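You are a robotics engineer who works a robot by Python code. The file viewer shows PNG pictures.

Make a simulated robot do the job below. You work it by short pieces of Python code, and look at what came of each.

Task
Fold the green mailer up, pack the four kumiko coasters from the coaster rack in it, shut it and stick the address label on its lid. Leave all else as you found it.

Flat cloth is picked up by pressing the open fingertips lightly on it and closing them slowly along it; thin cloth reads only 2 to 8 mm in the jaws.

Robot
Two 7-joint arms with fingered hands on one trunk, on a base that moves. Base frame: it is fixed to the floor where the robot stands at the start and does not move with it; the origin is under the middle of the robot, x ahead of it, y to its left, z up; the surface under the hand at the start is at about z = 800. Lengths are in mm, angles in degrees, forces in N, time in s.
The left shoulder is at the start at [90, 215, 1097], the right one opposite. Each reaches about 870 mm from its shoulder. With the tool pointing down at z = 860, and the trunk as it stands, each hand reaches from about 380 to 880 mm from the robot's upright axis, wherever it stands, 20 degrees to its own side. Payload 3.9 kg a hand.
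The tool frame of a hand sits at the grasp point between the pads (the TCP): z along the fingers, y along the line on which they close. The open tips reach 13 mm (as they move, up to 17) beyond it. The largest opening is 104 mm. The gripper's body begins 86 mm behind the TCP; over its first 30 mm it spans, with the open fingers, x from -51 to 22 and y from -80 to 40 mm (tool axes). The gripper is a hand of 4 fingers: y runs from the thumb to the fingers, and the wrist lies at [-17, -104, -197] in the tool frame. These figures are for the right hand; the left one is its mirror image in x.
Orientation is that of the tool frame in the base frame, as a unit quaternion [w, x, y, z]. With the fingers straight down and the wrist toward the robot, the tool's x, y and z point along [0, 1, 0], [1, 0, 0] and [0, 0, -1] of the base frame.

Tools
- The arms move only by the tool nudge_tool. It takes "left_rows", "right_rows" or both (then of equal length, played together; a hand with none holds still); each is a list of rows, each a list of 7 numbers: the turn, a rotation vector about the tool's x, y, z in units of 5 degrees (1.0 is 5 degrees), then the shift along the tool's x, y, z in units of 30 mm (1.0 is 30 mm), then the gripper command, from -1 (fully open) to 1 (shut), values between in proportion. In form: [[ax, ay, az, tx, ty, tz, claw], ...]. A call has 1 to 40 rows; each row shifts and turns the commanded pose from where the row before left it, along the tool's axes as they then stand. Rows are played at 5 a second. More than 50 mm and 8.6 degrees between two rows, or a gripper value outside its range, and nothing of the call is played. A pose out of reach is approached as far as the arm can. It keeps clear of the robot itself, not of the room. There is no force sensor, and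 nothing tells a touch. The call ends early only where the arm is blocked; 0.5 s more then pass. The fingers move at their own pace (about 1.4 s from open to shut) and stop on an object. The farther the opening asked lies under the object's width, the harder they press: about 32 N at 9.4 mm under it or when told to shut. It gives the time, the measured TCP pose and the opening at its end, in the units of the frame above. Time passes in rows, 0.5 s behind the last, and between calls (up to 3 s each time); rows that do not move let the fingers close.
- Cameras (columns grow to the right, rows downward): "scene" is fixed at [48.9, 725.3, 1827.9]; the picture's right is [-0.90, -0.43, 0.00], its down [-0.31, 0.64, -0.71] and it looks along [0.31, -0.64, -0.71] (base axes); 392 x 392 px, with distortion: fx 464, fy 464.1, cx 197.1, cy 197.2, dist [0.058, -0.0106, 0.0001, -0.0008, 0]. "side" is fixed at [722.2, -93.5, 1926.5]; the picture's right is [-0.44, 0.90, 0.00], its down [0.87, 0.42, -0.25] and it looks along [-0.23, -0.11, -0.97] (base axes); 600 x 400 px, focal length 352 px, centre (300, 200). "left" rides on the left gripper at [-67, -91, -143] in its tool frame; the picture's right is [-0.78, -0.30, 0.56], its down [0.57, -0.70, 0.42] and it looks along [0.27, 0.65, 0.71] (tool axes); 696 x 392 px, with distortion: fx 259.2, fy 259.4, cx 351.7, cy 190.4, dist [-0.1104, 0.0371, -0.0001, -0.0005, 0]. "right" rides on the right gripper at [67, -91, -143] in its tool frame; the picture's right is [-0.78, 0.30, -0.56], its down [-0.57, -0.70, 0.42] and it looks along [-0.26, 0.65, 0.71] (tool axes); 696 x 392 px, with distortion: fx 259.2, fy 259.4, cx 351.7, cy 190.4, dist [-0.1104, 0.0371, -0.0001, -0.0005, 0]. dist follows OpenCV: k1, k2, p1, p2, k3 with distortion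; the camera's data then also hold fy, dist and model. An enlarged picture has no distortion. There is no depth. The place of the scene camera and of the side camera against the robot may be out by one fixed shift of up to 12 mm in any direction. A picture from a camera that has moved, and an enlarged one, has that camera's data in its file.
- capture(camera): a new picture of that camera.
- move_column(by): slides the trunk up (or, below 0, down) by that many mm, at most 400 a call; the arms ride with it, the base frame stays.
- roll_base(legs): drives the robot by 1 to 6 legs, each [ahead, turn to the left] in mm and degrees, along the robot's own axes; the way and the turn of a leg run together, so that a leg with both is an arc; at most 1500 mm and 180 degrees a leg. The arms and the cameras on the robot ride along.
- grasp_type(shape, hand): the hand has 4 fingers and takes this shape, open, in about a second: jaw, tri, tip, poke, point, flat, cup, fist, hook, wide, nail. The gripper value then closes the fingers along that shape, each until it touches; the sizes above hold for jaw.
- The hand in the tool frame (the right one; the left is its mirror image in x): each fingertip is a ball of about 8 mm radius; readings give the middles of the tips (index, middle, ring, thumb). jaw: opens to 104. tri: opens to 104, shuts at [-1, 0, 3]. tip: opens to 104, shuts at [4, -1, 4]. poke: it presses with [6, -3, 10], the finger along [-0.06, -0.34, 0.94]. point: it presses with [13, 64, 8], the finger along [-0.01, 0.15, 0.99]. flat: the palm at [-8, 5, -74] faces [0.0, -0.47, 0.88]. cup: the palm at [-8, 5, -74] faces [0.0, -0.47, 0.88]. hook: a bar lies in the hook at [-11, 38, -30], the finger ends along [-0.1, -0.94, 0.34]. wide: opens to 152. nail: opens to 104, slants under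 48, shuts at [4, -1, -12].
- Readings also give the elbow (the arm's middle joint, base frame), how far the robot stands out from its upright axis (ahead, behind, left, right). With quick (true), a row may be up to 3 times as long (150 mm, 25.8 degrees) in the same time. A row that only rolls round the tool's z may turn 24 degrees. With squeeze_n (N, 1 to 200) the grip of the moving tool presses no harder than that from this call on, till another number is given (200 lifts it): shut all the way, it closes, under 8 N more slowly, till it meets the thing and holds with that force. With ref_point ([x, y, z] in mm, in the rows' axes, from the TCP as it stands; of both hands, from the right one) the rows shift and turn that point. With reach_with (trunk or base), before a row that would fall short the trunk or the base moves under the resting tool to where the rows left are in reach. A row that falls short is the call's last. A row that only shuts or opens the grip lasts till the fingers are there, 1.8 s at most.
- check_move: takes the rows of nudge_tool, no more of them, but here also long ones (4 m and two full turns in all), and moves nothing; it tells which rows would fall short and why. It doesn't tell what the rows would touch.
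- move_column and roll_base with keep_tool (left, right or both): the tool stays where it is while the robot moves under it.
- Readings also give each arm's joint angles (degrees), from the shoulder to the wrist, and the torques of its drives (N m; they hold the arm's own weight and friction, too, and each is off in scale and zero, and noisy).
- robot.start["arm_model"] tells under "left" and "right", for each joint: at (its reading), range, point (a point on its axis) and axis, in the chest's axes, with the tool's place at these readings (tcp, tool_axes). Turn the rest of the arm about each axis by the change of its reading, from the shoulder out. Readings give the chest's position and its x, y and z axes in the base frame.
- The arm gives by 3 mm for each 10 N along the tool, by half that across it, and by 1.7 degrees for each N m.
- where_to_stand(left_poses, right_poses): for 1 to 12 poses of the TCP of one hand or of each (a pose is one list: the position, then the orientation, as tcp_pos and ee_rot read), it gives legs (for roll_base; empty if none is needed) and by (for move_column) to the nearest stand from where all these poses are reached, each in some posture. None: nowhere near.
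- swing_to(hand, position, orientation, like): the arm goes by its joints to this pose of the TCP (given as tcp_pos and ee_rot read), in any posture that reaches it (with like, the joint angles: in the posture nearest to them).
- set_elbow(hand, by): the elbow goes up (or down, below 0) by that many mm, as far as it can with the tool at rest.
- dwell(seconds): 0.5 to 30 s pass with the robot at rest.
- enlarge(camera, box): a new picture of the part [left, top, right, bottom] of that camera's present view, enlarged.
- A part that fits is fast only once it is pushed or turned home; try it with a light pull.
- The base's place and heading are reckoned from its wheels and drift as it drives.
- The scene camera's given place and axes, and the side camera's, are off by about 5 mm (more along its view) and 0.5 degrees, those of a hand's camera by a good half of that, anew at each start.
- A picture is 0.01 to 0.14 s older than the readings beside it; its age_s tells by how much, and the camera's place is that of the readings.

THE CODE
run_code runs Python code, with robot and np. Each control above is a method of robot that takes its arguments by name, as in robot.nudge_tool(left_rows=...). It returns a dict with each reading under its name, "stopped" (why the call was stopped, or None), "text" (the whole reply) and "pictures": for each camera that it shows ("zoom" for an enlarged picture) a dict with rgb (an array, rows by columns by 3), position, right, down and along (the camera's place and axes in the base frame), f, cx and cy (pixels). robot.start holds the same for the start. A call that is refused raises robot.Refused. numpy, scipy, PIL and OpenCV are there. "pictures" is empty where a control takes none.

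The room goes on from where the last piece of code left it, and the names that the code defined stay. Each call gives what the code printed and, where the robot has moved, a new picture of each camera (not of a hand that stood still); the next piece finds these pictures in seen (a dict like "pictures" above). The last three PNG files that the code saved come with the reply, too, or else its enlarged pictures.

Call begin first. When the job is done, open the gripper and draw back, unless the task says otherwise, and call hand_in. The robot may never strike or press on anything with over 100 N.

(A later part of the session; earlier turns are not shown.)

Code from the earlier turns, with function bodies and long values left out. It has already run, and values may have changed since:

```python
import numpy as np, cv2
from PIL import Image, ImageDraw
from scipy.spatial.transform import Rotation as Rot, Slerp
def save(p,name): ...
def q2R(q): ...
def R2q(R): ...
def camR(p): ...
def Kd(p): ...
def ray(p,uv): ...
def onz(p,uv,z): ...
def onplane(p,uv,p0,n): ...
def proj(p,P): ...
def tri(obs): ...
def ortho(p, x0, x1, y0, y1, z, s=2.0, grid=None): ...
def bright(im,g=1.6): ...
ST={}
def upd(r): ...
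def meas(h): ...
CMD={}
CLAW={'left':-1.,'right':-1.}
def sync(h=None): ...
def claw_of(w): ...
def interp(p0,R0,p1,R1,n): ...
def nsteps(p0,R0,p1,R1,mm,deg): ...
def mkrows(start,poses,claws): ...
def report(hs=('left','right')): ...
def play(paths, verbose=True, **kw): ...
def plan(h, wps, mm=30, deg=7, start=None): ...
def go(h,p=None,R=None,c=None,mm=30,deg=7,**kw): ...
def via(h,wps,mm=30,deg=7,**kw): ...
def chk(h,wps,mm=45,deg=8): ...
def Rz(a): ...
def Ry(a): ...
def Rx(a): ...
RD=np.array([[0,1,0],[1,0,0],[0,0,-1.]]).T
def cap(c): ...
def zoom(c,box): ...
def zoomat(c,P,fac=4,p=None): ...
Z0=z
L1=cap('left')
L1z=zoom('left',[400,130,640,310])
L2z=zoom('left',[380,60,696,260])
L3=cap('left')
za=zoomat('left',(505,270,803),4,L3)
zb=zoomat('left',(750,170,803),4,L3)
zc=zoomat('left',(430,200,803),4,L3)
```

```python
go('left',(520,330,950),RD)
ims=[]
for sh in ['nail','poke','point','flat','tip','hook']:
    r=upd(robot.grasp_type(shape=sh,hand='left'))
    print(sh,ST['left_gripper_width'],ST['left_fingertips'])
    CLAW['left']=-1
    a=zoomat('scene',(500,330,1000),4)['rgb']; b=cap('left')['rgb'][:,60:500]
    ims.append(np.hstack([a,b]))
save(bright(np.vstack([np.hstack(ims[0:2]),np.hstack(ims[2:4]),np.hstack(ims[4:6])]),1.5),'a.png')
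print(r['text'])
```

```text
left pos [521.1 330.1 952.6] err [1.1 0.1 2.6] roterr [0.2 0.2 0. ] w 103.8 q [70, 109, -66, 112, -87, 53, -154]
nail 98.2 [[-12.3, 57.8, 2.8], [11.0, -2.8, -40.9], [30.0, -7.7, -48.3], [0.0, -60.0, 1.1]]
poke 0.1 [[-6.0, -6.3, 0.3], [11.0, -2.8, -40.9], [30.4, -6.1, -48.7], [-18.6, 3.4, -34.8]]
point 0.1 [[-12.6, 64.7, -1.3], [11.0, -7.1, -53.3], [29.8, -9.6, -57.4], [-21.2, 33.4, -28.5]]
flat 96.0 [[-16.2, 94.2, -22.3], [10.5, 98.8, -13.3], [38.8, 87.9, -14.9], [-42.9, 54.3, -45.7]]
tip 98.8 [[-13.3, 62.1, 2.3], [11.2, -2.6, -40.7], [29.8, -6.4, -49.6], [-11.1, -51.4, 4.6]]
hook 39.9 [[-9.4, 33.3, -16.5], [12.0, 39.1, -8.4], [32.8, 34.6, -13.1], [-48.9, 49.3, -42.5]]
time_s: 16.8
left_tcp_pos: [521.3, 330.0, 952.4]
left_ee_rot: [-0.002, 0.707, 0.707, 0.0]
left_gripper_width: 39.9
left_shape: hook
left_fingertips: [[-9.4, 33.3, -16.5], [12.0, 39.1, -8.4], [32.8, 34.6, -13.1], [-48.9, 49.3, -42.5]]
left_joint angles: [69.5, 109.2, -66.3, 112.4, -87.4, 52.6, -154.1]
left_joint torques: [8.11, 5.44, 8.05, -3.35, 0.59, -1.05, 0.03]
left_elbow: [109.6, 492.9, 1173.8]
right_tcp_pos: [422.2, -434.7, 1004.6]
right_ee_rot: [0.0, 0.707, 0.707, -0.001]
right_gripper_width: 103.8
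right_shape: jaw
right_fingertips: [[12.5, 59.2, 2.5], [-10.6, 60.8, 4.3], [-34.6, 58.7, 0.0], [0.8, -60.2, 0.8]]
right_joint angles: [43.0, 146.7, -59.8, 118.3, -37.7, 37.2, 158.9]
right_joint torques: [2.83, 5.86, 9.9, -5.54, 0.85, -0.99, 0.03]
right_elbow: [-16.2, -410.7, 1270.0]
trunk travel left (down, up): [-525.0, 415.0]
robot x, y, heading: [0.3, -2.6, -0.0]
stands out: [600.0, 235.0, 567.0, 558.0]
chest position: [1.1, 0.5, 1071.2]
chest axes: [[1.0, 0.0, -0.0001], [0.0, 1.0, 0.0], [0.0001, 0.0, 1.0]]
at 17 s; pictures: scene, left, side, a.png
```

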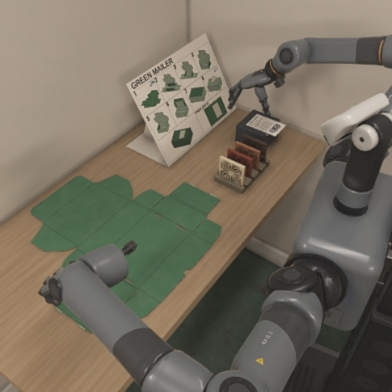

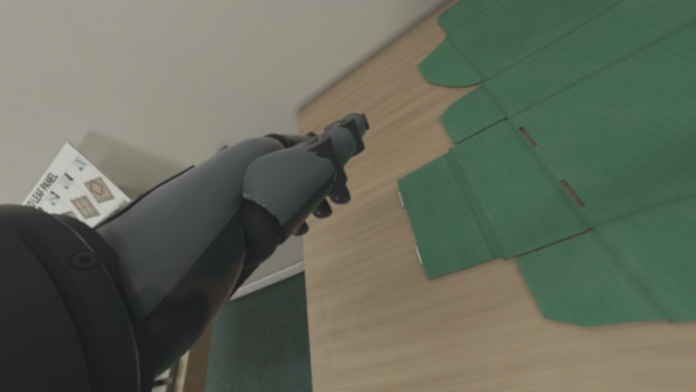

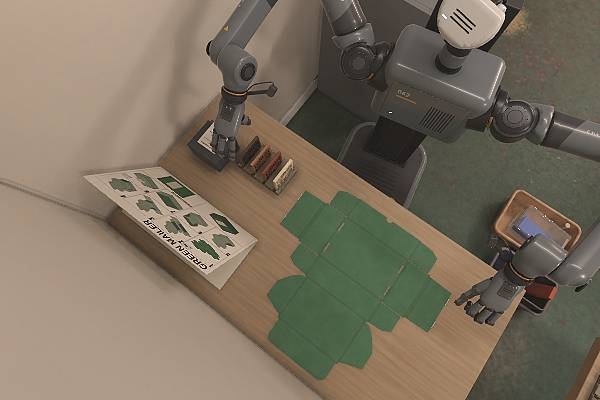

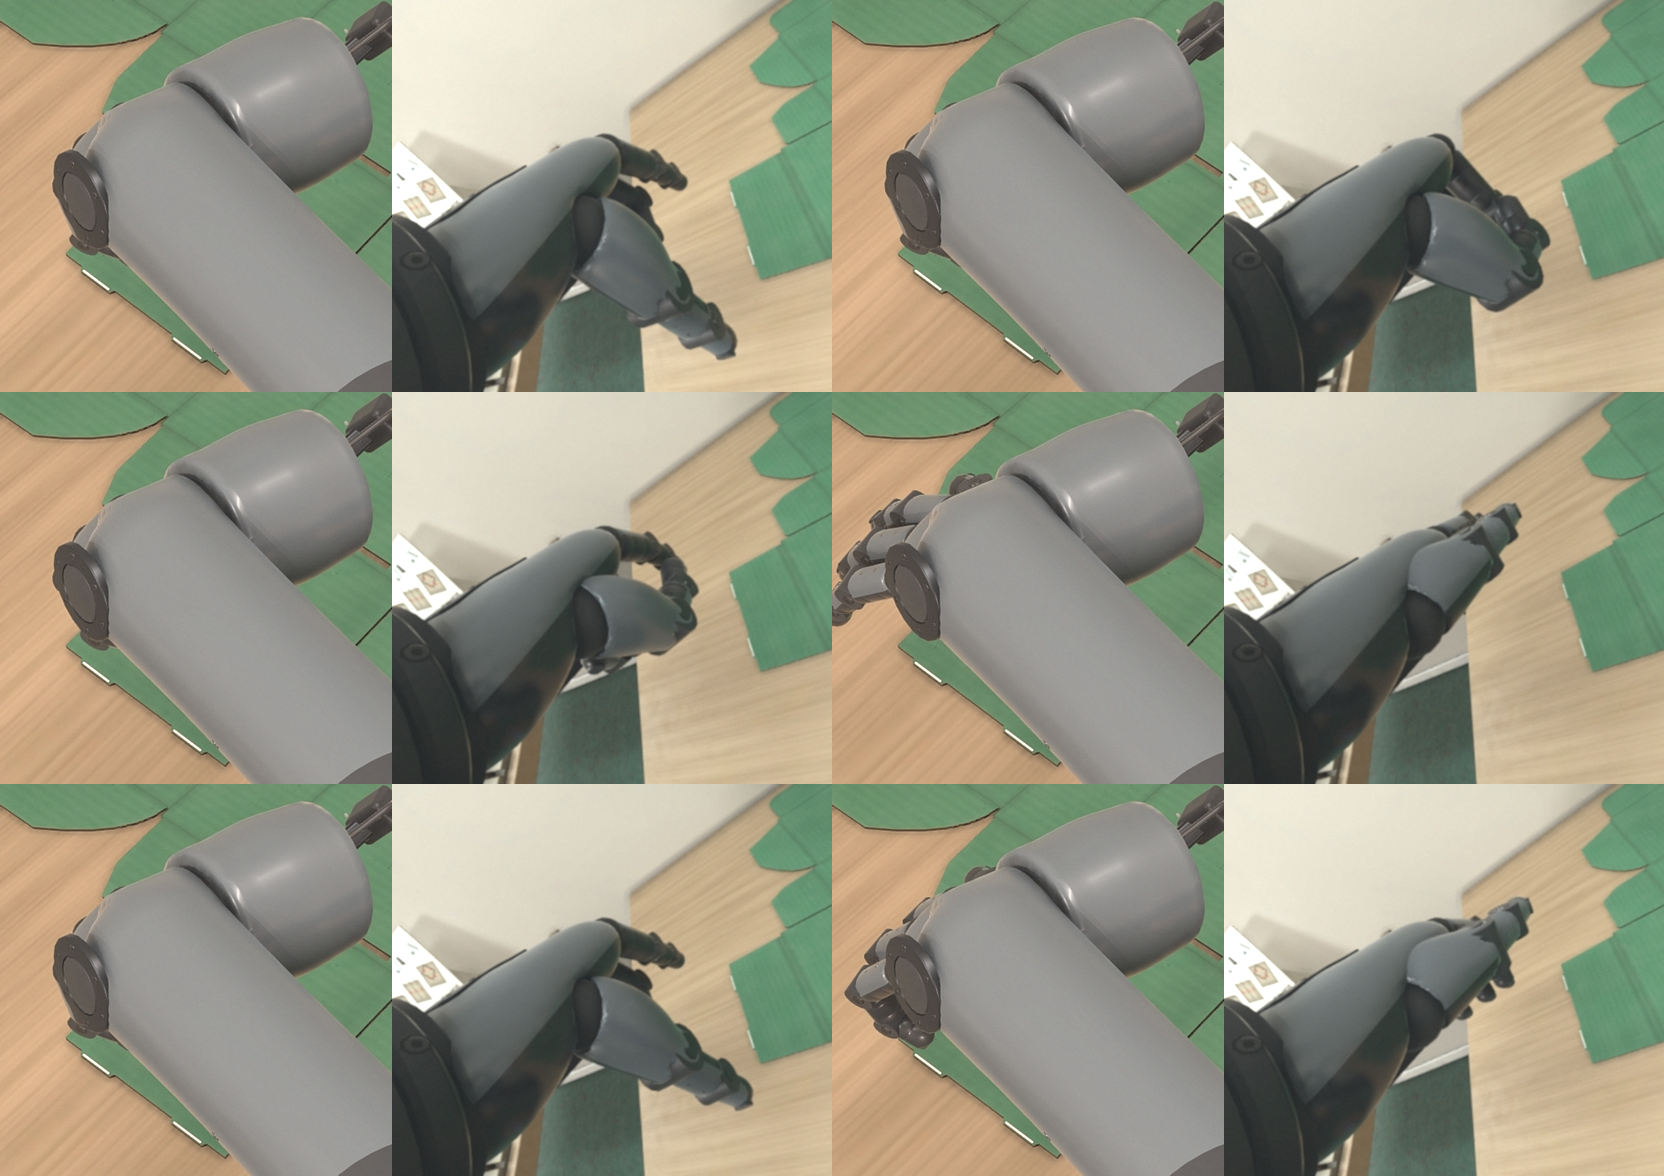

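```python
r=upd(robot.grasp_type(shape='nail',hand='left')); CLAW['left']=-1
ims=[]
for c in [-1,-0.4,0.1,0.4,0.7,1.0]:
    play({'left':[(CMD['left'][0],CMD['left'][1],c)]*4},verbose=False)
    print(c,ST['left_gripper_width'],ST['left_fingertips'])
    ims.append(zoom('left',[250,150,490,380])['rgb'][:,130:570])
save(bright(np.vstack([np.hstack(ims[0:3]),np.hstack(ims[3:6])]),2.0),'a.png')
report()
```

```text
-1 96.5 [[-12.5, 58.1, 3.5], [11.4, -3.8, -45.9], [30.9, -6.8, -53.8], [0.1, -60.1, 0.7]]
-0.4 74.0 [[-11.4, 42.5, 3.7], [11.4, -3.8, -45.9], [30.9, -6.8, -53.8], [0.2, -45.3, 3.2]]
0.1 46.7 [[-10.1, 30.2, -11.7], [11.4, -3.8, -45.9], [30.9, -6.8, -53.8], [-1.5, -31.9, -11.7]]
0.4 31.1 [[-9.1, 22.3, -12.0], [11.4, -3.8, -45.9], [30.9, -6.8, -53.8], [0.1, -24.8, -12.6]]
0.7 15.7 [[-9.0, 15.2, -12.0], [11.4, -3.8, -45.9], [30.9, -6.8, -53.8], [-1.2, -17.0, -13.0]]
1.0 0.1 [[-7.1, 0.4, -13.1], [11.7, -4.3, -52.4], [30.1, -6.6, -60.6], [2.9, -2.3, -14.7]]
  left pos [521.3 330.  952.4] err [1.3 0.  2.4] roterr [0.2 0.2 0. ] w 0.1 q [70, 109, -66, 112, -87, 53, -154]
  right pos [ 422.2 -434.7 1004.6] err [-0.1  0.2  0. ] roterr [0. 0. 0.] w 103.8 q [43, 147, -60, 118, -38, 37, 159]
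at 28 s; pictures: scene, left, side, a.png
```

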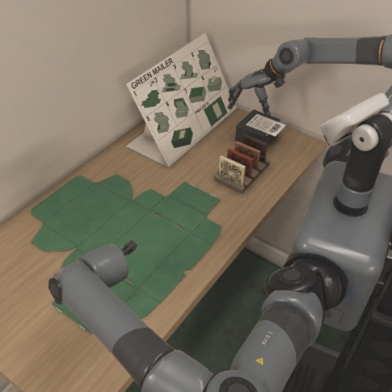

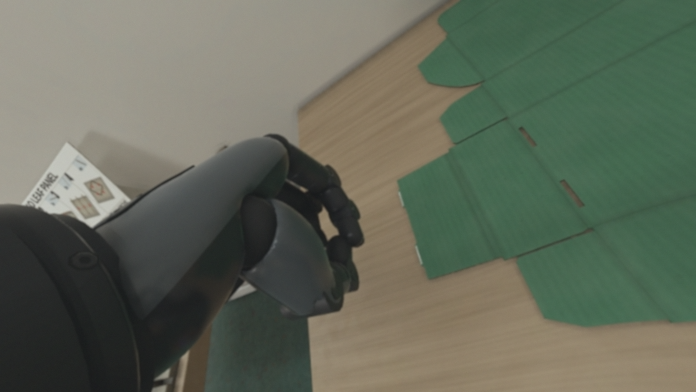

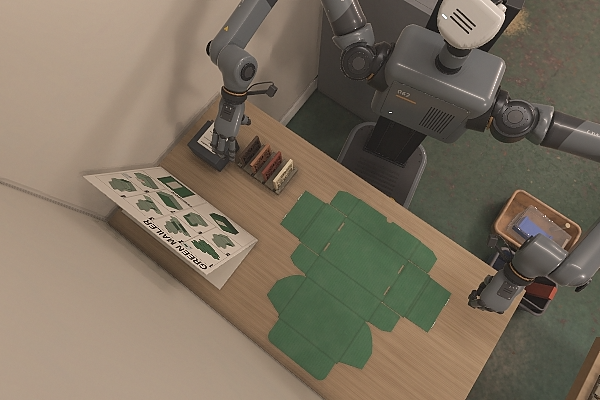

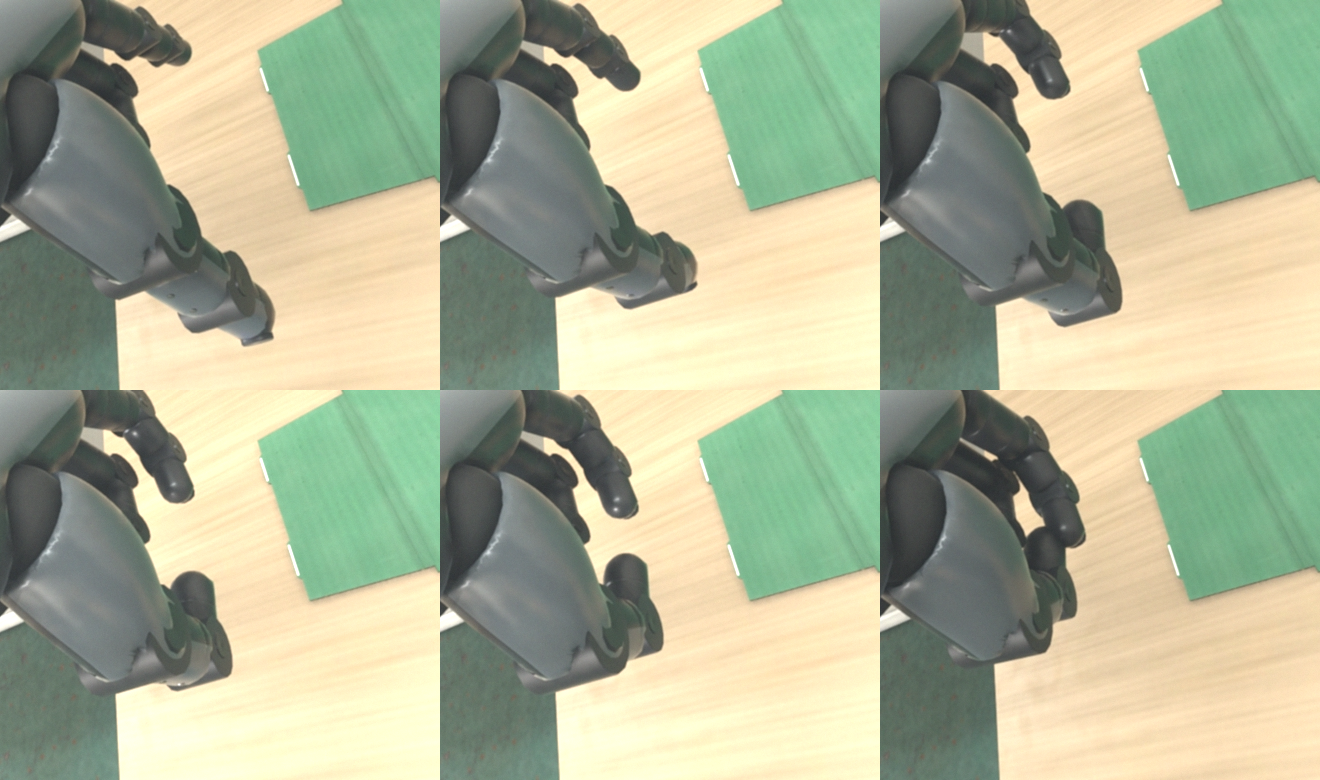

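```python
r=upd(robot.grasp_type(shape='poke',hand='left')); CLAW['left']=-1
go('left',(520,385,830),RD)
def tips(h):
    p,R=meas(h); return p+np.array(ST[h+'_fingertips'])@R.T
for z in [820,815,812,810,808,806,804]:
    go('left',(520,385,z),verbose=False)
    print(z,meas('left')[0],ST['left_fingertips'][0],tips('left')[0],ST['left_joint torques'])
    if meas('left')[0][2]-z>5: break
go('left',(520,385,830))
```

```text
left pos [518.7 385.2 829.6] err [-1.3  0.2 -0.4] roterr [0.2 0.2 0. ] w 0.1 q [57, 107, -74, 107, -91, 33, -159]
820 [521.2 386.  820.1] [-6.5, 0.7, 4.0] [521.9 379.5 816.1] [7.83, 7.31, 7.82, -2.23, 0.59, -1.07, 0.07]
815 [520.2 385.5 814.1] [-6.5, 0.7, 4.0] [520.9 379.  810.1] [8.16, 7.66, 7.69, -2.41, 0.66, -1.05, 0.05]
812 [521.2 384.2 811. ] [-7.2, 1.5, 2.6] [522.7 377.  808.4] [8.35, 7.82, 8.02, -2.37, 0.6, -1.04, 0.1]
810 [521.4 384.2 810.8] [-7.2, 1.5, 2.6] [522.9 377.  808.2] [6.97, 6.77, 7.27, -2.31, 0.69, -0.83, -0.01]
808 [520.2 385.9 810.8] [-6.8, -1.2, 3.7] [519.  379.1 807.1] [5.38, 6.77, 5.32, -1.56, 0.47, -0.22, -0.08]
806 [520.5 385.3 810.5] [-7.0, -2.7, 1.7] [517.8 378.3 808.8] [5.66, 6.21, 5.36, -1.6, 0.49, -0.49, -0.07]
804 [521.3 385.5 810.7] [-7.1, -1.2, 3.2] [520.1 378.4 807.5] [3.04, 4.68, 3.16, -1.08, 0.36, 0.14, -0.09]
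  left pos [519.9 384.5 831.3] err [-0.1 -0.5  1.3] roterr [ 0.2  0.1 -0.2] w 0.1 q [56, 107, -74, 107, -91, 34, -159]
at 38 s; pictures: scene, left, side
```

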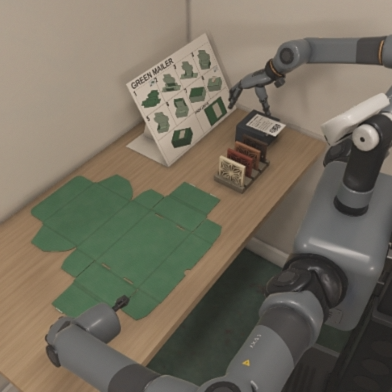

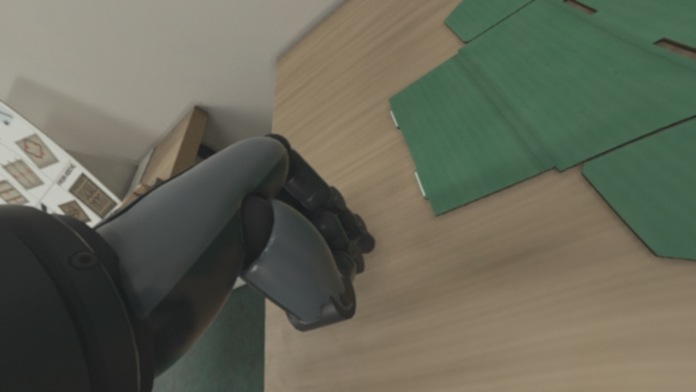

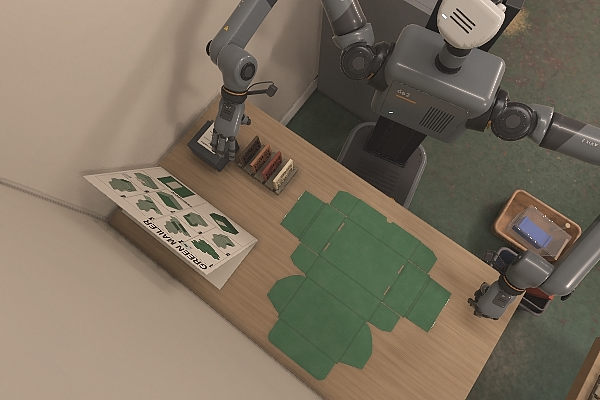

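```python
HELP3=r'''
BX={'O':np.array([540.5,41.,800.]),'a':-10.6}
def B(u,v,w): return BX['O']+Rz(BX['a'])@np.array([u,v,w],float)
def toB(P): return (np.array(P,float)-BX['O'])@Rz(BX['a'])
def RB(yaw=0,pitch=0,roll=0):
    # pitch>0: fingers lean forward (along the hand's y); roll about hand's forward axis
    return Rz(BX['a']+yaw)@Ry(-pitch)@Rx(roll)@RD
def tips(h):
    p,R=meas(h); return p+np.array(ST[h+'_fingertips'])@R.T
def rect(p,o,e1,e2,a0,a1,b0,b1,s=2.0,grid=None,g=1.4):
    # picture up = e1, picture left = e2
    H=int((a1-a0)*s);W=int((b1-b0)*s)
    xs=a1-(np.arange(H)+.5)/s; ys=b1-(np.arange(W)+.5)/s
    X,Y=np.meshgrid(xs,ys,indexing='ij')
    P=np.array(o)+X.reshape(-1,1)*np.array(e1)+Y.reshape(-1,1)*np.array(e2)
    K,d=Kd(p); c=(P-np.array(p['position']))@camR(p)
    a=c[:,0]/c[:,2];b=c[:,1]/c[:,2];r2=a*a+b*b
    k=1+d[0]*r2+d[1]*r2*r2
    u=K[0,0]*(a*k+2*d[2]*a*b+d[3]*(r2+2*a*a))+K[0,2];v=K[1,1]*(b*k+d[2]*(r2+2*b*b)+2*d[3]*a*b)+K[1,2]
    u[c[:,2]<=0]=-10
    im=cv2.remap(bright(p['rgb'],g),u.reshape(H,W).astype(np.float32),v.reshape(H,W).astype(np.float32),cv2.INTER_CUBIC)
    if grid:
        im=Image.fromarray(im);D=ImageDraw.Draw(im,'RGBA')
        for x in np.arange(np.ceil(a0/grid)*grid,a1,grid):
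            D.line([(0,(a1-x)*s),(W,(a1-x)*s)],fill=(255,255,0,60));D.text((2,(a1-x)*s),str(int(x)),fill=(255,255,255,255))
        for y in np.arange(np.ceil(b0/grid)*grid,b1,grid):
            D.line([((b1-y)*s,0),((b1-y)*s,H)],fill=(255,255,0,60));D.text(((b1-y)*s+2,2),str(int(y)),fill=(255,255,255,255))
        im=np.array(im)
    return im
def orthoB(p,u0,u1,v0,v1,w=2,s=2.0,grid=20,g=1.4):
    R=Rz(BX['a']); return rect(p,B(0,0,w),R[:,0],R[:,1],u0,u1,v0,v1,s,grid,g)
'''
open('h3.py','w').write(HELP3); exec(HELP3)
save(orthoB(Z0,-220,400,-300,300,2,2.0),'a.png')
go('left',(500,330,950),RD)
go('right',(430,-250,1000),RD)
R1=cap('right'); L4=cap('left')
save(orthoB(R1,-220,400,-300,300,2,2.0),'b.png')
save(orthoB(L4,-220,400,-300,300,2,2.0),'c.png')
```

```text
left pos [499.7 331.2 951.8] err [-0.3  1.2  1.8] roterr [ 0.2  0.2 -0.2] w 0.1 q [65, 114, -62, 116, -86, 51, -154]
  right pos [ 425.5 -375.8 1004.9] err [  -4.5 -125.8    4.9] roterr [0.3 0.2 0.5] w 103.8 q [41, 147, -52, 124, -44, 36, 172]
at 40 s; pictures: scene, right, left, side, a.png, b.png, c.png
```

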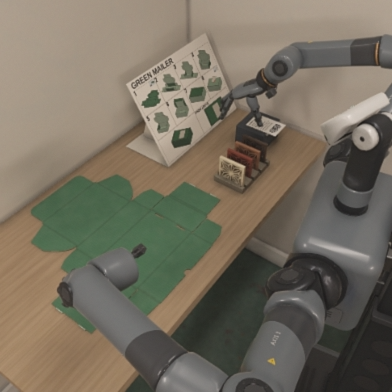

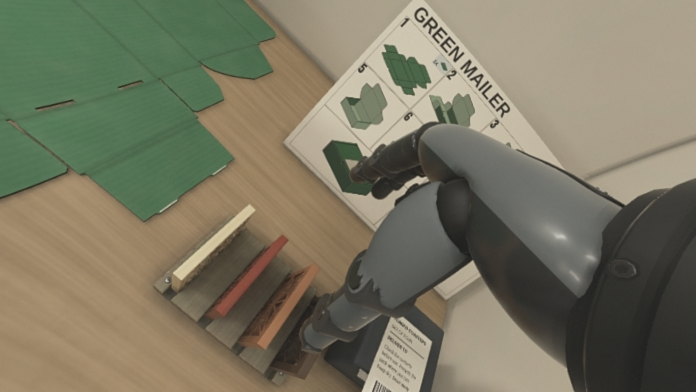

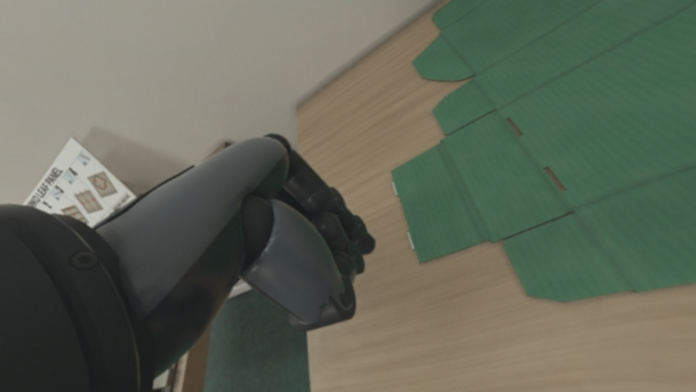

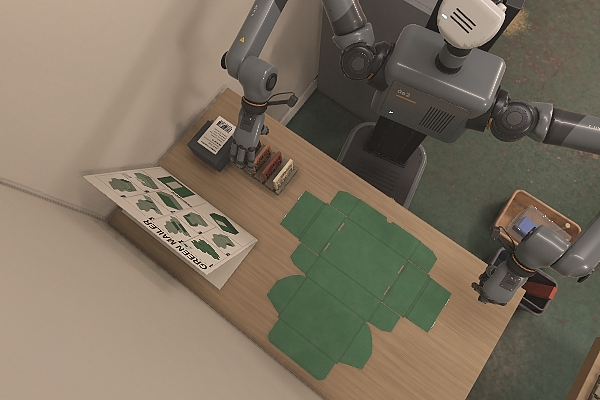

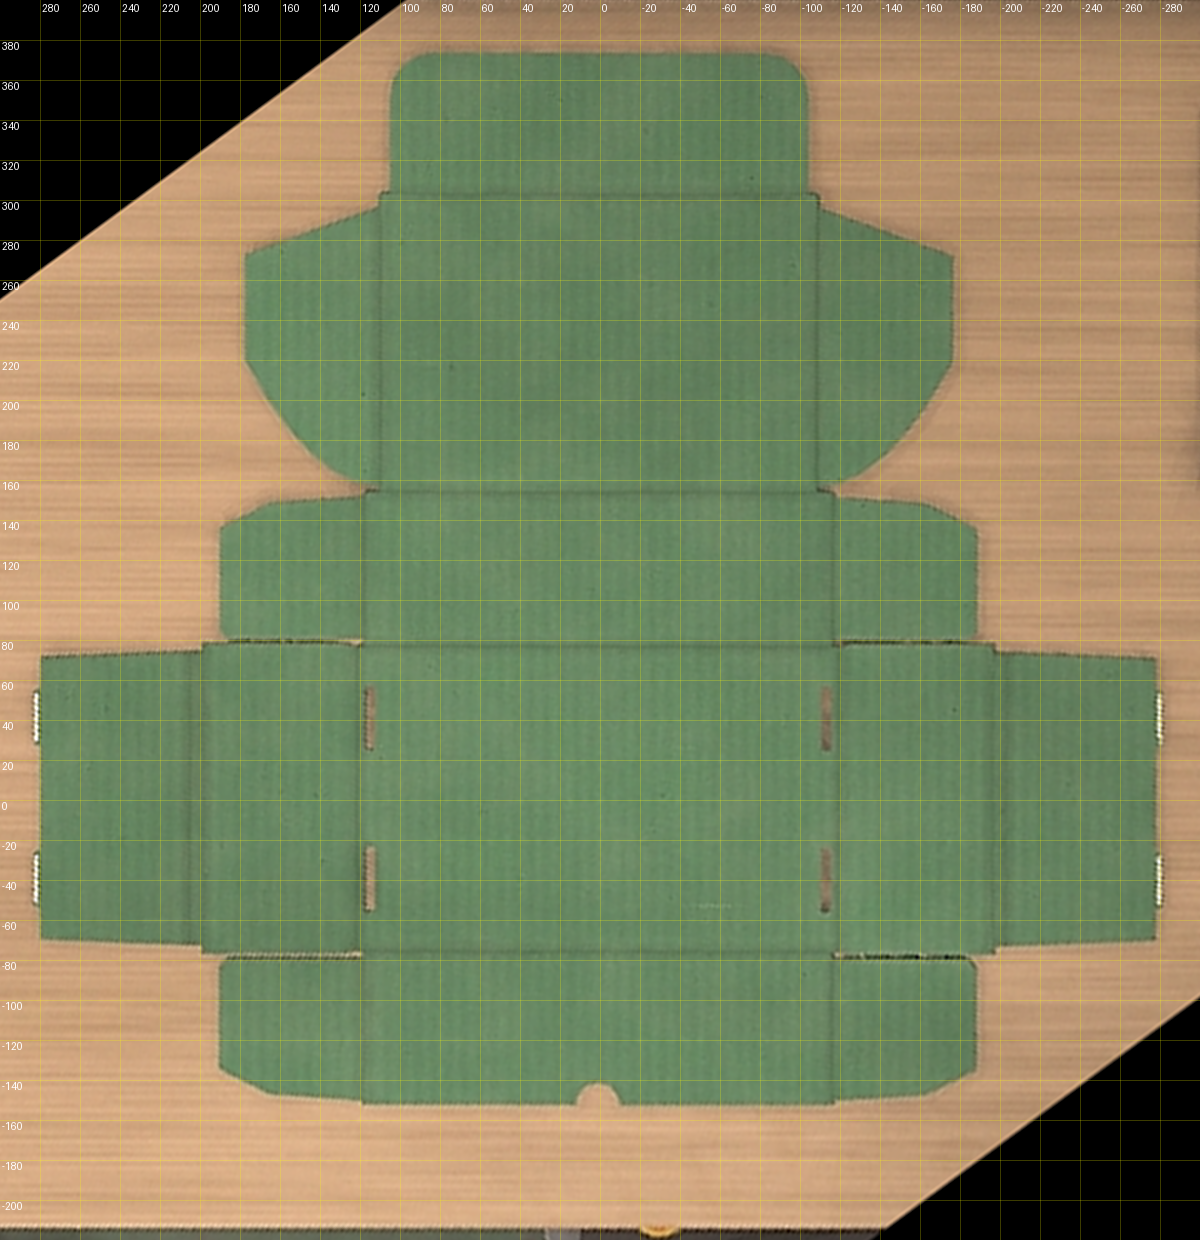

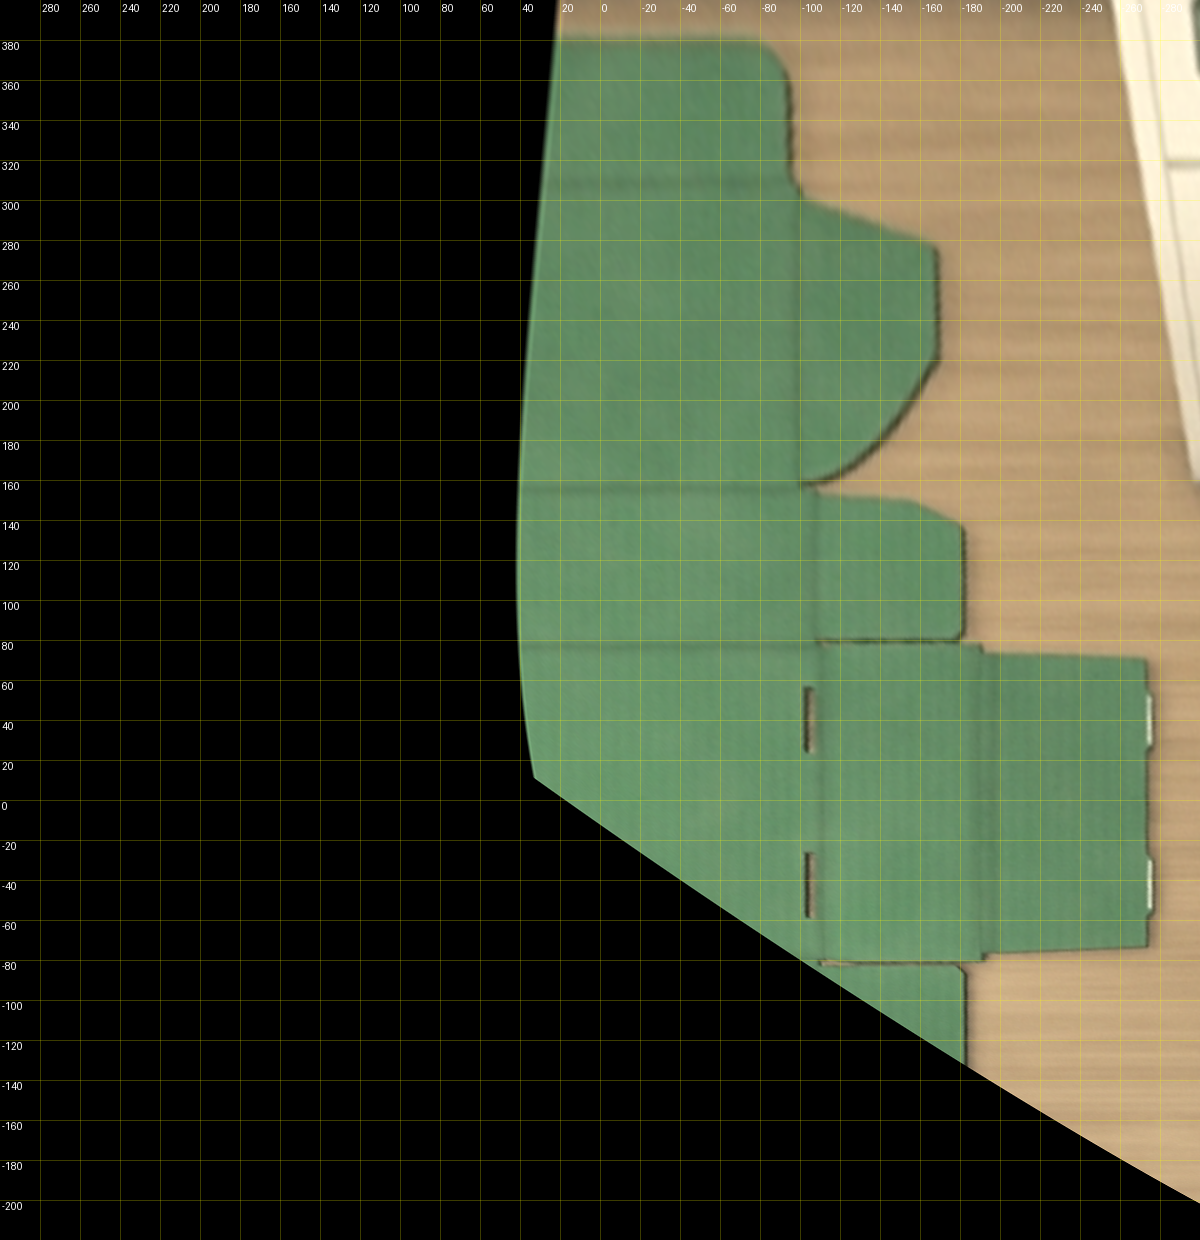

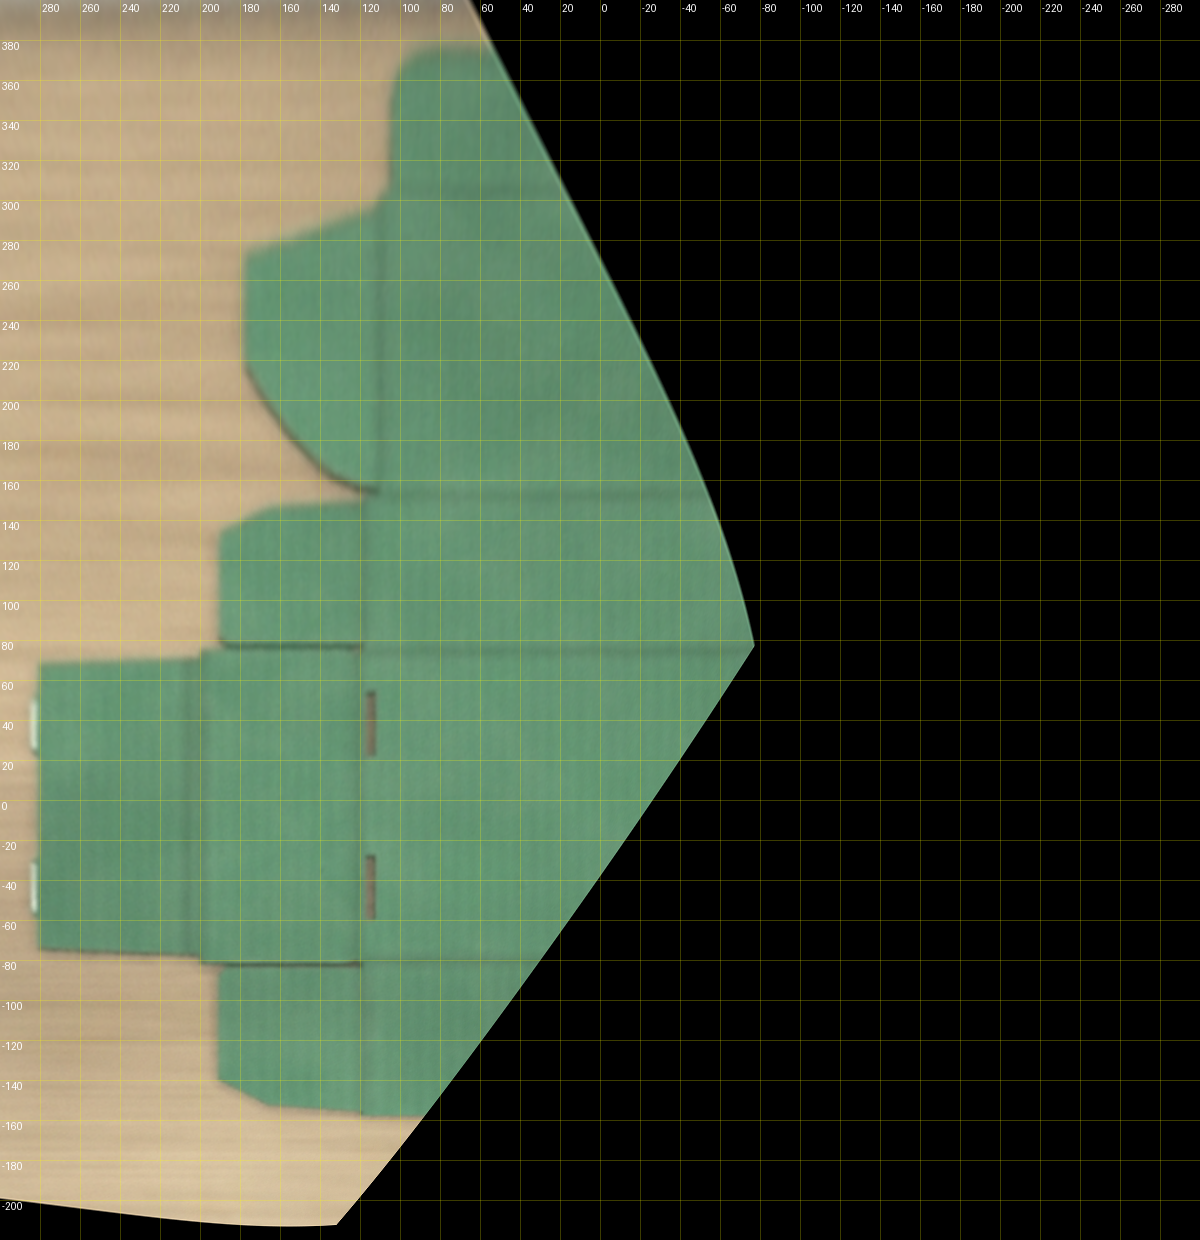

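```python
HELP4=r'''
AM=robot.start['arm_model']
def _ax(a,t):
    K=np.array([[0,-a[2],a[1]],[a[2],0,-a[0]],[-a[1],a[0],0]]);return np.eye(3)+np.sin(t)*K+(1-np.cos(t))*K@K
def chest(dz=0):
    return np.array(ST['chest position'],float)+[0,0,dz], np.array(ST['chest axes'],float).T
def fk(h,q,ch=None):
    m=AM[h];c,C=ch or chest();R=C.copy();t=c.copy();pts=[];axs=[]
    for i in range(7):
        a=np.array(m['axis'][i]);a=a/np.linalg.norm(a);p=np.array(m['point'][i])
        pts.append(R@p+t);axs.append(R@a)
        Ri=_ax(a,np.radians(q[i]-m['at'][i]));t=t+R@(p-Ri@p);R=R@Ri
    return R@np.array(m['tcp'])+t,R@np.array(m['tool_axes']).T,np.array(pts),np.array(axs)
def ik(h,p,R,q0,ch=None,it=60,center=0.0):
    rg=np.array(AM[h]['range']);q=np.array(q0,float);mid=rg.mean(1);hw=(rg[:,1]-rg[:,0])/2
    for k in range(it):
        t,T,pts,axs=fk(h,q,ch)
        e=np.r_[(p-t)/300,Rot.from_matrix(R@T.T).as_rotvec()]
        J=np.vstack([np.cross(axs,t-pts).T/300,axs.T])
        Jp=J.T@np.linalg.inv(J@J.T+1e-3*np.eye(6))
        dq=Jp@e
        if center and k<it-10:
            g=-center*((q-mid)/hw)**5; dq+=(np.eye(7)-np.linalg.pinv(J)@J)@g
        elif np.linalg.norm(e)<1e-4: break
        n=np.abs(dq).max()
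        if n>0.3: dq*=0.3/n
        q=np.clip(q+np.degrees(dq),rg[:,0],rg[:,1])
    t,T,_,_=fk(h,q,ch)
    return q,float(np.linalg.norm(p-t)+300*Rot.from_matrix(R@T.T).magnitude())
def margin(h,q):
    rg=np.array(AM[h]['range']);return float(np.minimum(q-rg[:,0],rg[:,1]-q).min())
def Q(h): return np.array(ST[h+'_joint angles'],float)
def wrench(h,tau):
    t,T,pts,axs=fk(h,Q(h));J=np.vstack([np.cross(axs,t-pts).T/1000,axs.T])
    return J
'''
open('h4.py','w').write(HELP4); exec(HELP4)
for h in ['left','right']:
    t,T,pts,axs=fk(h,Q(h)); print(h,t,meas(h)[0],np.degrees(Rot.from_matrix(T@meas(h)[1].T).as_rotvec()));print(pts)
sync('right')
r=go('right'); print(r['text'])
rng=np.random.default_rng(0)
for dz in [0,150]:
  for yaw in [0,45,90]:
    sols=[]
    for k in range(25):
        rg=np.array(AM['right']['range']);q0=rng.uniform(rg[:,0],rg[:,1])
        q,e=ik('right',B(-50,-80,20),RB(yaw),q0,chest(dz),80,0.3)
        if e<1 and not any(np.abs(q-s).max()<25 for s in sols): sols.append(q)
    print('dz',dz,'yaw',yaw)
    for s in sols: print('   ',s.round(),round(margin('right',s)),fk('right',s,chest(dz))[2][3])
```

```text
left [499.7 330.5 950.8] [499.6 330.9 951.8] [ 0.1 -0.   0.1]
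[[  69.9  153.7 1071.7]
 [  88.5  219.7 1082.8]
 [  79.5  300.7 1112.4]
 [  88.   492.3 1183.5]
 [ 200.5  481.1 1184.2]
 [ 395.7  346.8 1147.5]
 [ 428.8  346.8 1103.6]]
right [ 425.2 -374.3 1003.9] [ 425.5 -375.8 1004.9] [0.  0.1 0. ]
[[  69.9 -153.4 1071.6]
 [  83.5 -221.4 1076.5]
 [  46.8 -272.8 1135.9]
 [ -13.2 -407.2 1277.9]
 [  94.8 -437.7 1264.3]
 [ 321.7 -393.2 1200.9]
 [ 354.6 -392.7 1156.8]]
  right pos [ 425.7 -375.8 1004.7] err [ 0.2  0.  -0.2] roterr [0. 0. 0.] w 103.8 q [42, 147, -52, 124, -44, 36, 172]
time_s: 40.8
left_tcp_pos: [499.8, 331.2, 951.6]
left_ee_rot: [-0.002, 0.708, 0.706, 0.0]
left_gripper_width: 0.1
left_shape: poke
left_fingertips: [[-7.0, 1.0, 3.1], [11.0, -3.5, -46.1], [30.2, -6.9, -54.1], [-6.9, -2.9, -39.5]]
left_joint angles: [64.5, 113.8, -62.1, 116.5, -85.7, 50.9, -154.0]
left_joint torques: [6.88, 5.7, 7.62, -3.58, 0.64, -1.0, 0.0]
left_elbow: [87.0, 493.3, 1186.1]
right_tcp_pos: [425.7, -375.8, 1004.7]
right_ee_rot: [-0.003, 0.704, 0.71, 0.001]
right_gripper_width: 103.8
right_shape: jaw
right_fingertips: [[12.5, 59.2, 2.5], [-10.6, 60.8, 4.3], [-35.3, 59.7, -0.5], [0.8, -60.2, 0.8]]
right_joint angles: [41.5, 146.9, -51.8, 124.3, -43.5, 36.1, 172.0]
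right_joint torques: [3.13, 4.91, 8.92, -5.9, 0.8, -1.03, 0.01]
right_elbow: [-14.6, -409.6, 1277.9]
right joints allow a turn about the tool's z of: [0.0, -140.0]
trunk travel left (down, up): [-525.0, 415.0]
robot x, y, heading: [0.3, -2.6, -0.0]
stands out: [542.0, 235.0, 566.0, 503.0]
chest position: [0.4, 0.3, 1071.5]
chest axes: [[1.0, 0.0, -0.0002], [0.0, 1.0, 0.0], [0.0002, 0.0, 1.0]]
dz 0 yaw 0
    [ 102.   50.  -99.  116. -118.   73.  -74.] 28 [ 345.  -324.4 1183. ]
    [  10.   -7.  -20.  127.  157.  105. -159.] 7 [ 145.8 -175.   794.4]
    [  12.   -4.  -40.  118.  -26. -105.   42.] 10 [ 153.6 -178.6  795.9]
    [ 77.  52. -89. 133.  41. -89. 113.] 11 [ 337.4 -370.3 1074.7]
dz 0 yaw 45
    [  15.    8.  -11.  121. -158.   96.  172.] 0 [ 176.5 -254.   801.6]
    [ 45.  56. -60. 134.  39. -69.  51.] 10 [ 266.4 -423.3  975. ]
    [ 100.   64. -103.  117. -112.   38. -126.] 27 [ 308.1 -387.5 1181.2]
dz 0 yaw 90
    [ 43.  53. -45. 124.  77. -66. -12.] 20 [ 267.2 -414.5  960.7]
    [ 77.  65. -87. 104. -66.  40. 141.] 31 [ 300.6 -417.9 1100.1]
dz 150 yaw 0
    [  91.   34. -111.  104. -134.   65.  -60.] 30 [ 375.4 -273.3 1255. ]
    [ 10.  15. -51. 108. -17. -86.  65.] 29 [ 139.9 -273.   943.5]
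    [  -2.    1.  -24.  114.  160.   81. -148.] 4 [  88.7 -213.6  931.8]
dz 150 yaw 45
    [  8.  24. -43. 115.  12. -68.  19.] 29 [ 136.1 -321.3  955.9]
    [ 27.  45. -63. 118.  18. -58.  44.] 26 [ 213.8 -396.5 1034.1]
    [  72.   53.  -94.  107. -138.   39. -120.] 26 [ 328.2 -381.4 1203.1]
    [  -1.    5.  -13.  109. -163.   72.  160.] 1 [  94.9 -241.5  932.7]
dz 150 yaw 90
    [  28.   38.  -41.   90. -106.   60.  132.] 40 [ 229.4 -373.8 1026.4]
    [  70.   54. -101.   92.  -60.   24.  125.] 46 [ 321.7 -387.8 1190.3]
    [ 109.   30. -139.   93. -138.  -17. -118.] 8 [ 368.1 -235.1 1328. ]
    [ 25.  38. -46. 110.  60. -63. -26.] 34 [ 215.5 -373.6 1016.5]
    [  92.   48. -130.  109.   47.    1.   35.] 17 [ 351.2 -341.6 1272.4]
    [ 65.  56. -92. 112.  75. -28.  -9.] 32 [ 309.  -400.8 1178.3]
    [ 102.   40. -132.  111.  116.    3.  -23.] 15 [ 362.6 -292.4 1311.1]
at 41 s; pictures: scene, side
```

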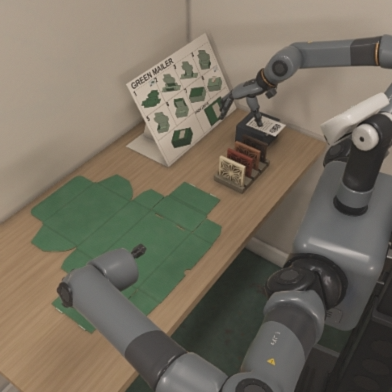

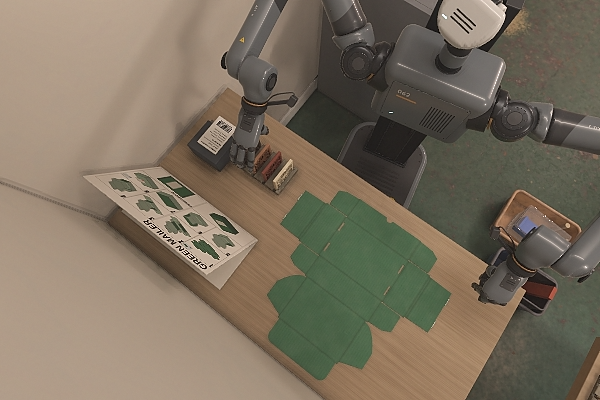

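```python
def bestq(h,p,R,seed,dz=0):
    return ik(h,p,R,seed,chest(dz),70,0.25)
seedA=[27,45,-63,118,18,-58,44]
print(fk('left',seedA)[0],fk('right',seedA)[0])
rng=np.random.default_rng(1)
for dz in [100,200]:
  print('dz',dz)
  for h,sg in [('right',1),('left',-1)]:
    for (u,v,w,yaw) in [(-130,-60,0,0),(-50,-60,70,0),(0,-60,10,45),(0,-60,10,90),(0,-260,10,90),(0,-260,10,0),(150,-160,10,90),(150,-100,80,135),(200,-100,10,45)]:
        sd=np.array(seedA,float)
        q,e=bestq(h,B(u,v*sg,w),RB(yaw*sg),sd,dz)
        pts=fk(h,q,chest(dz))[2]; axs=fk(h,q,chest(dz))[3]
        print(h,(u,v*sg,w,yaw*sg),q.round(),round(e,1),round(margin(h,q)),'elbow',toB(pts[3]).round(),'wrist',toB(pts[5]).round(),'ax6',(axs[5]@Rz(BX['a'])).round(1))
```

```text
[478.1  30.8 674.1] [478.1 -29.8 674. ]
dz 100
right (-130, -60, 0, 0) [ -5.   3. -55. 115. -35. -90.  57.] 0.0 25 elbow [-425. -340.   81.] wrist [-235.  -77.  197.] ax6 [ 0.7 -0.5  0.5]
right (-50, -60, 70, 0) [  32.   26.  -60.  120.    5. -103.   80.] 0.0 12 elbow [-222. -400.  155.] wrist [-154.  -77.  267.] ax6 [ 0.8 -0.2  0.6]
right (0, -60, 10, 45) [ 37.  43. -61. 113.  29. -60.  41.] 0.0 31 elbow [-202. -467.  206.] wrist [ -62. -146.  207.] ax6 [ 0.9 -0.2  0.4]
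right (0, -60, 10, 90) [ 49.  47. -63. 104.  78. -50. -22.] 0.0 40 elbow [-164. -463.  260.] wrist [  17. -165.  207.] ax6 [ 0.9 -0.3 -0.2]
right (0, -260, 10, 90) [ 31.  73. -46. 112.  99. -52. -49.] 0.0 32 elbow [-248. -577.  302.] wrist [  17. -365.  207.] ax6 [ 0.7 -0.6 -0.5]
right (0, -260, 10, 0) [ 10.  58. -43. 127.  12. -74.  72.] 0.0 17 elbow [-307. -561.  208.] wrist [-105. -277.  207.] ax6 [ 0.8 -0.3  0.6]
right (150, -160, 10, 90) [ 53.  38. -46.  66.  92. -67. -57.] 0.0 48 elbow [-146. -419.  258.] wrist [ 167. -265.  207.] ax6 [ 0.5 -0.7 -0.5]
right (150, -100, 80, 135) [  79.   13.  -42.   18.   91.  -99. -106.] 23.4 16 elbow [-120. -254.  344.] wrist [ 217. -168.  281.] ax6 [ 0.4 -0.7 -0.6]
right (200, -100, 10, 45) [ 55.  34. -57.  69.  59. -47.   9.] 0.0 57 elbow [-142. -394.  253.] wrist [ 138. -186.  207.] ax6 [ 0.8 -0.6  0.1]
left (-130, 60, 0, 0) [  5.  51. -50. 134.   4. -71.  58.] 0.0 10 elbow [-493.  308.  176.] wrist [-234.   77.  197.] ax6 [-0.7 -0.5 -0.5]
left (-50, 60, 70, 0) [ 30.  56. -53. 130.  24. -75.  63.] 0.0 14 elbow [-393.  329.  231.] wrist [-154.   77.  267.] ax6 [-0.7 -0.5 -0.5]
left (0, 60, 10, -45) [ 41.  57. -59. 110.  63. -45.   3.] 0.0 34 elbow [-356.  330.  264.] wrist [-62. 146. 207.] ax6 [-0.7 -0.7 -0. ]
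left (0, 60, 10, -90) [ 48.  47. -53.  90.  98. -69. -62.] 0.0 46 elbow [-307.  295.  260.] wrist [ 17. 164. 207.] ax6 [-0.5 -0.7  0.5]
left (0, 260, 10, -90) [ 47.  53. -44.  67. 106. -84. -88.] 0.0 31 elbow [-325.  318.  278.] wrist [ 17. 364. 207.] ax6 [-0.  -0.8  0.6]
left (0, 260, 10, 0) [ 24.  69. -46. 108.  42. -45.  41.] 0.0 36 elbow [-438.  363.  275.] wrist [-104.  277.  207.] ax6 [-0.5 -0.8 -0.4]
left (150, 160, 10, -90) [  75.   16.  -41.    8.   92.  -85. -102.] 56.8 6 elbow [-194.  136.  328.] wrist [121. 250. 217.] ax6 [ 0.2 -0.8  0.6]
left (150, 100, 80, -135) [  78.   19.  -50.   29.   92. -108. -119.] 98.6 7 elbow [-193.  143.  341.] wrist [158. 161. 304.] ax6 [-0.2 -0.9  0.5]
left (200, 100, 10, -45) [ 72.  15. -49.  20.  91. -54. -52.] 3.1 18 elbow [-199.  132.  306.] wrist [135. 185. 207.] ax6 [ 0.  -0.9  0.5]
dz 200
right (-130, -60, 0, 0) [ -2.  12. -59. 102. -31. -79.  73.] 0.0 35 elbow [-402. -378.  183.] wrist [-235.  -77.  197.] ax6 [ 0.8 -0.3  0.6]
right (-50, -60, 70, 0) [ 14.  16. -55. 106. -14. -88.  70.] 0.0 27 elbow [-313. -377.  200.] wrist [-155.  -77.  267.] ax6 [ 0.8 -0.3  0.6]
right (0, -60, 10, 45) [ 29.  35. -63.  98.  20. -49.  38.] 0.0 46 elbow [-234. -445.  262.] wrist [ -62. -146.  207.] ax6 [ 0.9 -0.2  0.4]
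right (0, -60, 10, 90) [ 44.  39. -67.  91.  75. -43. -30.] 0.0 53 elbow [-176. -438.  319.] wrist [  17. -165.  207.] ax6 [ 0.9 -0.4 -0.3]
right (0, -260, 10, 90) [ 29.  63. -53.  99.  95. -47. -57.] 0.0 45 elbow [-243. -553.  354.] wrist [  17. -365.  207.] ax6 [ 0.5 -0.7 -0.5]
right (0, -260, 10, 0) [  5.  48. -47. 111.  -0. -63.  72.] 0.0 33 elbow [-332. -533.  265.] wrist [-105. -277.  207.] ax6 [ 0.8 -0.3  0.6]
right (150, -160, 10, 90) [ 52.  25. -43.  43.  89. -63. -73.] 0.0 41 elbow [-150. -359.  329.] wrist [ 167. -265.  207.] ax6 [ 0.3 -0.8 -0.6]
right (150, -100, 80, 135) [  73.    9.  -47.   15.   92.  -91. -112.] 51.8 13 elbow [-131. -249.  405.] wrist [ 194. -173.  288.] ax6 [ 0.3 -0.8 -0.5]
right (200, -100, 10, 45) [ 53.  23. -61.  49.  62. -35.  -1.] 0.0 46 elbow [-153. -347.  324.] wrist [ 138. -186.  207.] ax6 [ 0.7 -0.7 -0. ]
left (-130, 60, 0, 0) [  3.  47. -57. 118.  -6. -57.  63.] 0.0 26 elbow [-501.  290.  258.] wrist [-234.   77.  197.] ax6 [-0.7 -0.5 -0.5]
left (-50, 60, 70, 0) [ 19.  47. -55. 118.  10. -65.  59.] 0.0 26 elbow [-423.  298.  277.] wrist [-154.   77.  267.] ax6 [-0.7 -0.5 -0.5]
left (0, 60, 10, -45) [ 37.  49. -65.  97.  58. -36.  -2.] 0.0 47 elbow [-353.  305.  323.] wrist [-62. 146. 207.] ax6 [-0.7 -0.7  0. ]
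left (0, 60, 10, -90) [ 43.  37. -54.  76.  93. -65. -72.] 0.0 50 elbow [-305.  259.  316.] wrist [ 17. 164. 207.] ax6 [-0.3 -0.8  0.6]
left (0, 260, 10, -90) [  46.   39.  -42.   46.   98.  -81. -101.] 0.0 34 elbow [-297.  269.  337.] wrist [ 17. 364. 207.] ax6 [ 0.2 -0.8  0.6]
left (0, 260, 10, 0) [ 22.  59. -51.  94.  33. -36.  41.] 0.0 50 elbow [-429.  337.  324.] wrist [-104.  277.  207.] ax6 [-0.5 -0.8 -0.4]
left (150, 160, 10, -90) [  65.   15.  -44.   14.   92.  -78. -104.] 91.7 12 elbow [-211.  143.  377.] wrist [ 94. 238. 226.] ax6 [ 0.2 -0.8  0.6]
left (150, 100, 80, -135) [  74.   12.  -54.   18.   91.  -99. -128.] 113.8 16 elbow [-196.  113.  410.] wrist [140. 154. 310.] ax6 [-0.  -0.9  0.4]
left (200, 100, 10, -45) [ 60.  15. -54.  28.  91. -46. -52.] 60.3 26 elbow [-224.  143.  348.] wrist [ 95. 168. 200.] ax6 [ 0.  -0.9  0.5]
at 41 s; pictures: none, as the robot has not moved
```

```python
S=cap('side'); C=cap('scene')
save(np.hstack([orthoB(S,-1200,0,-800,800,-600,0.55,100,1.8),orthoB(C,-1200,0,-800,800,-600,0.55,100,1.8)]),'a.png')
save(bright(zoom('side',[290,0,600,330])['rgb'],1.8),'b.png')
save(bright(zoom('scene',[180,200,392,392])['rgb'],2.2),'c.png')
print(robot.where_to_stand(left_poses=[list(B(150,160,10))+R2q(RB(-90)),list(B(-130,60,0))+R2q(RB(0))],right_poses=[list(B(150,-160,10))+R2q(RB(90)),list(B(-130,-60,0))+R2q(RB(0))])['text'])
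```

```text
legs: [[0.0, 18.4], [237.2, 0.0], [0.0, -18.4]]
by: 200.0
at 41 s; pictures: scene, side, a.png, b.png, c.png
```

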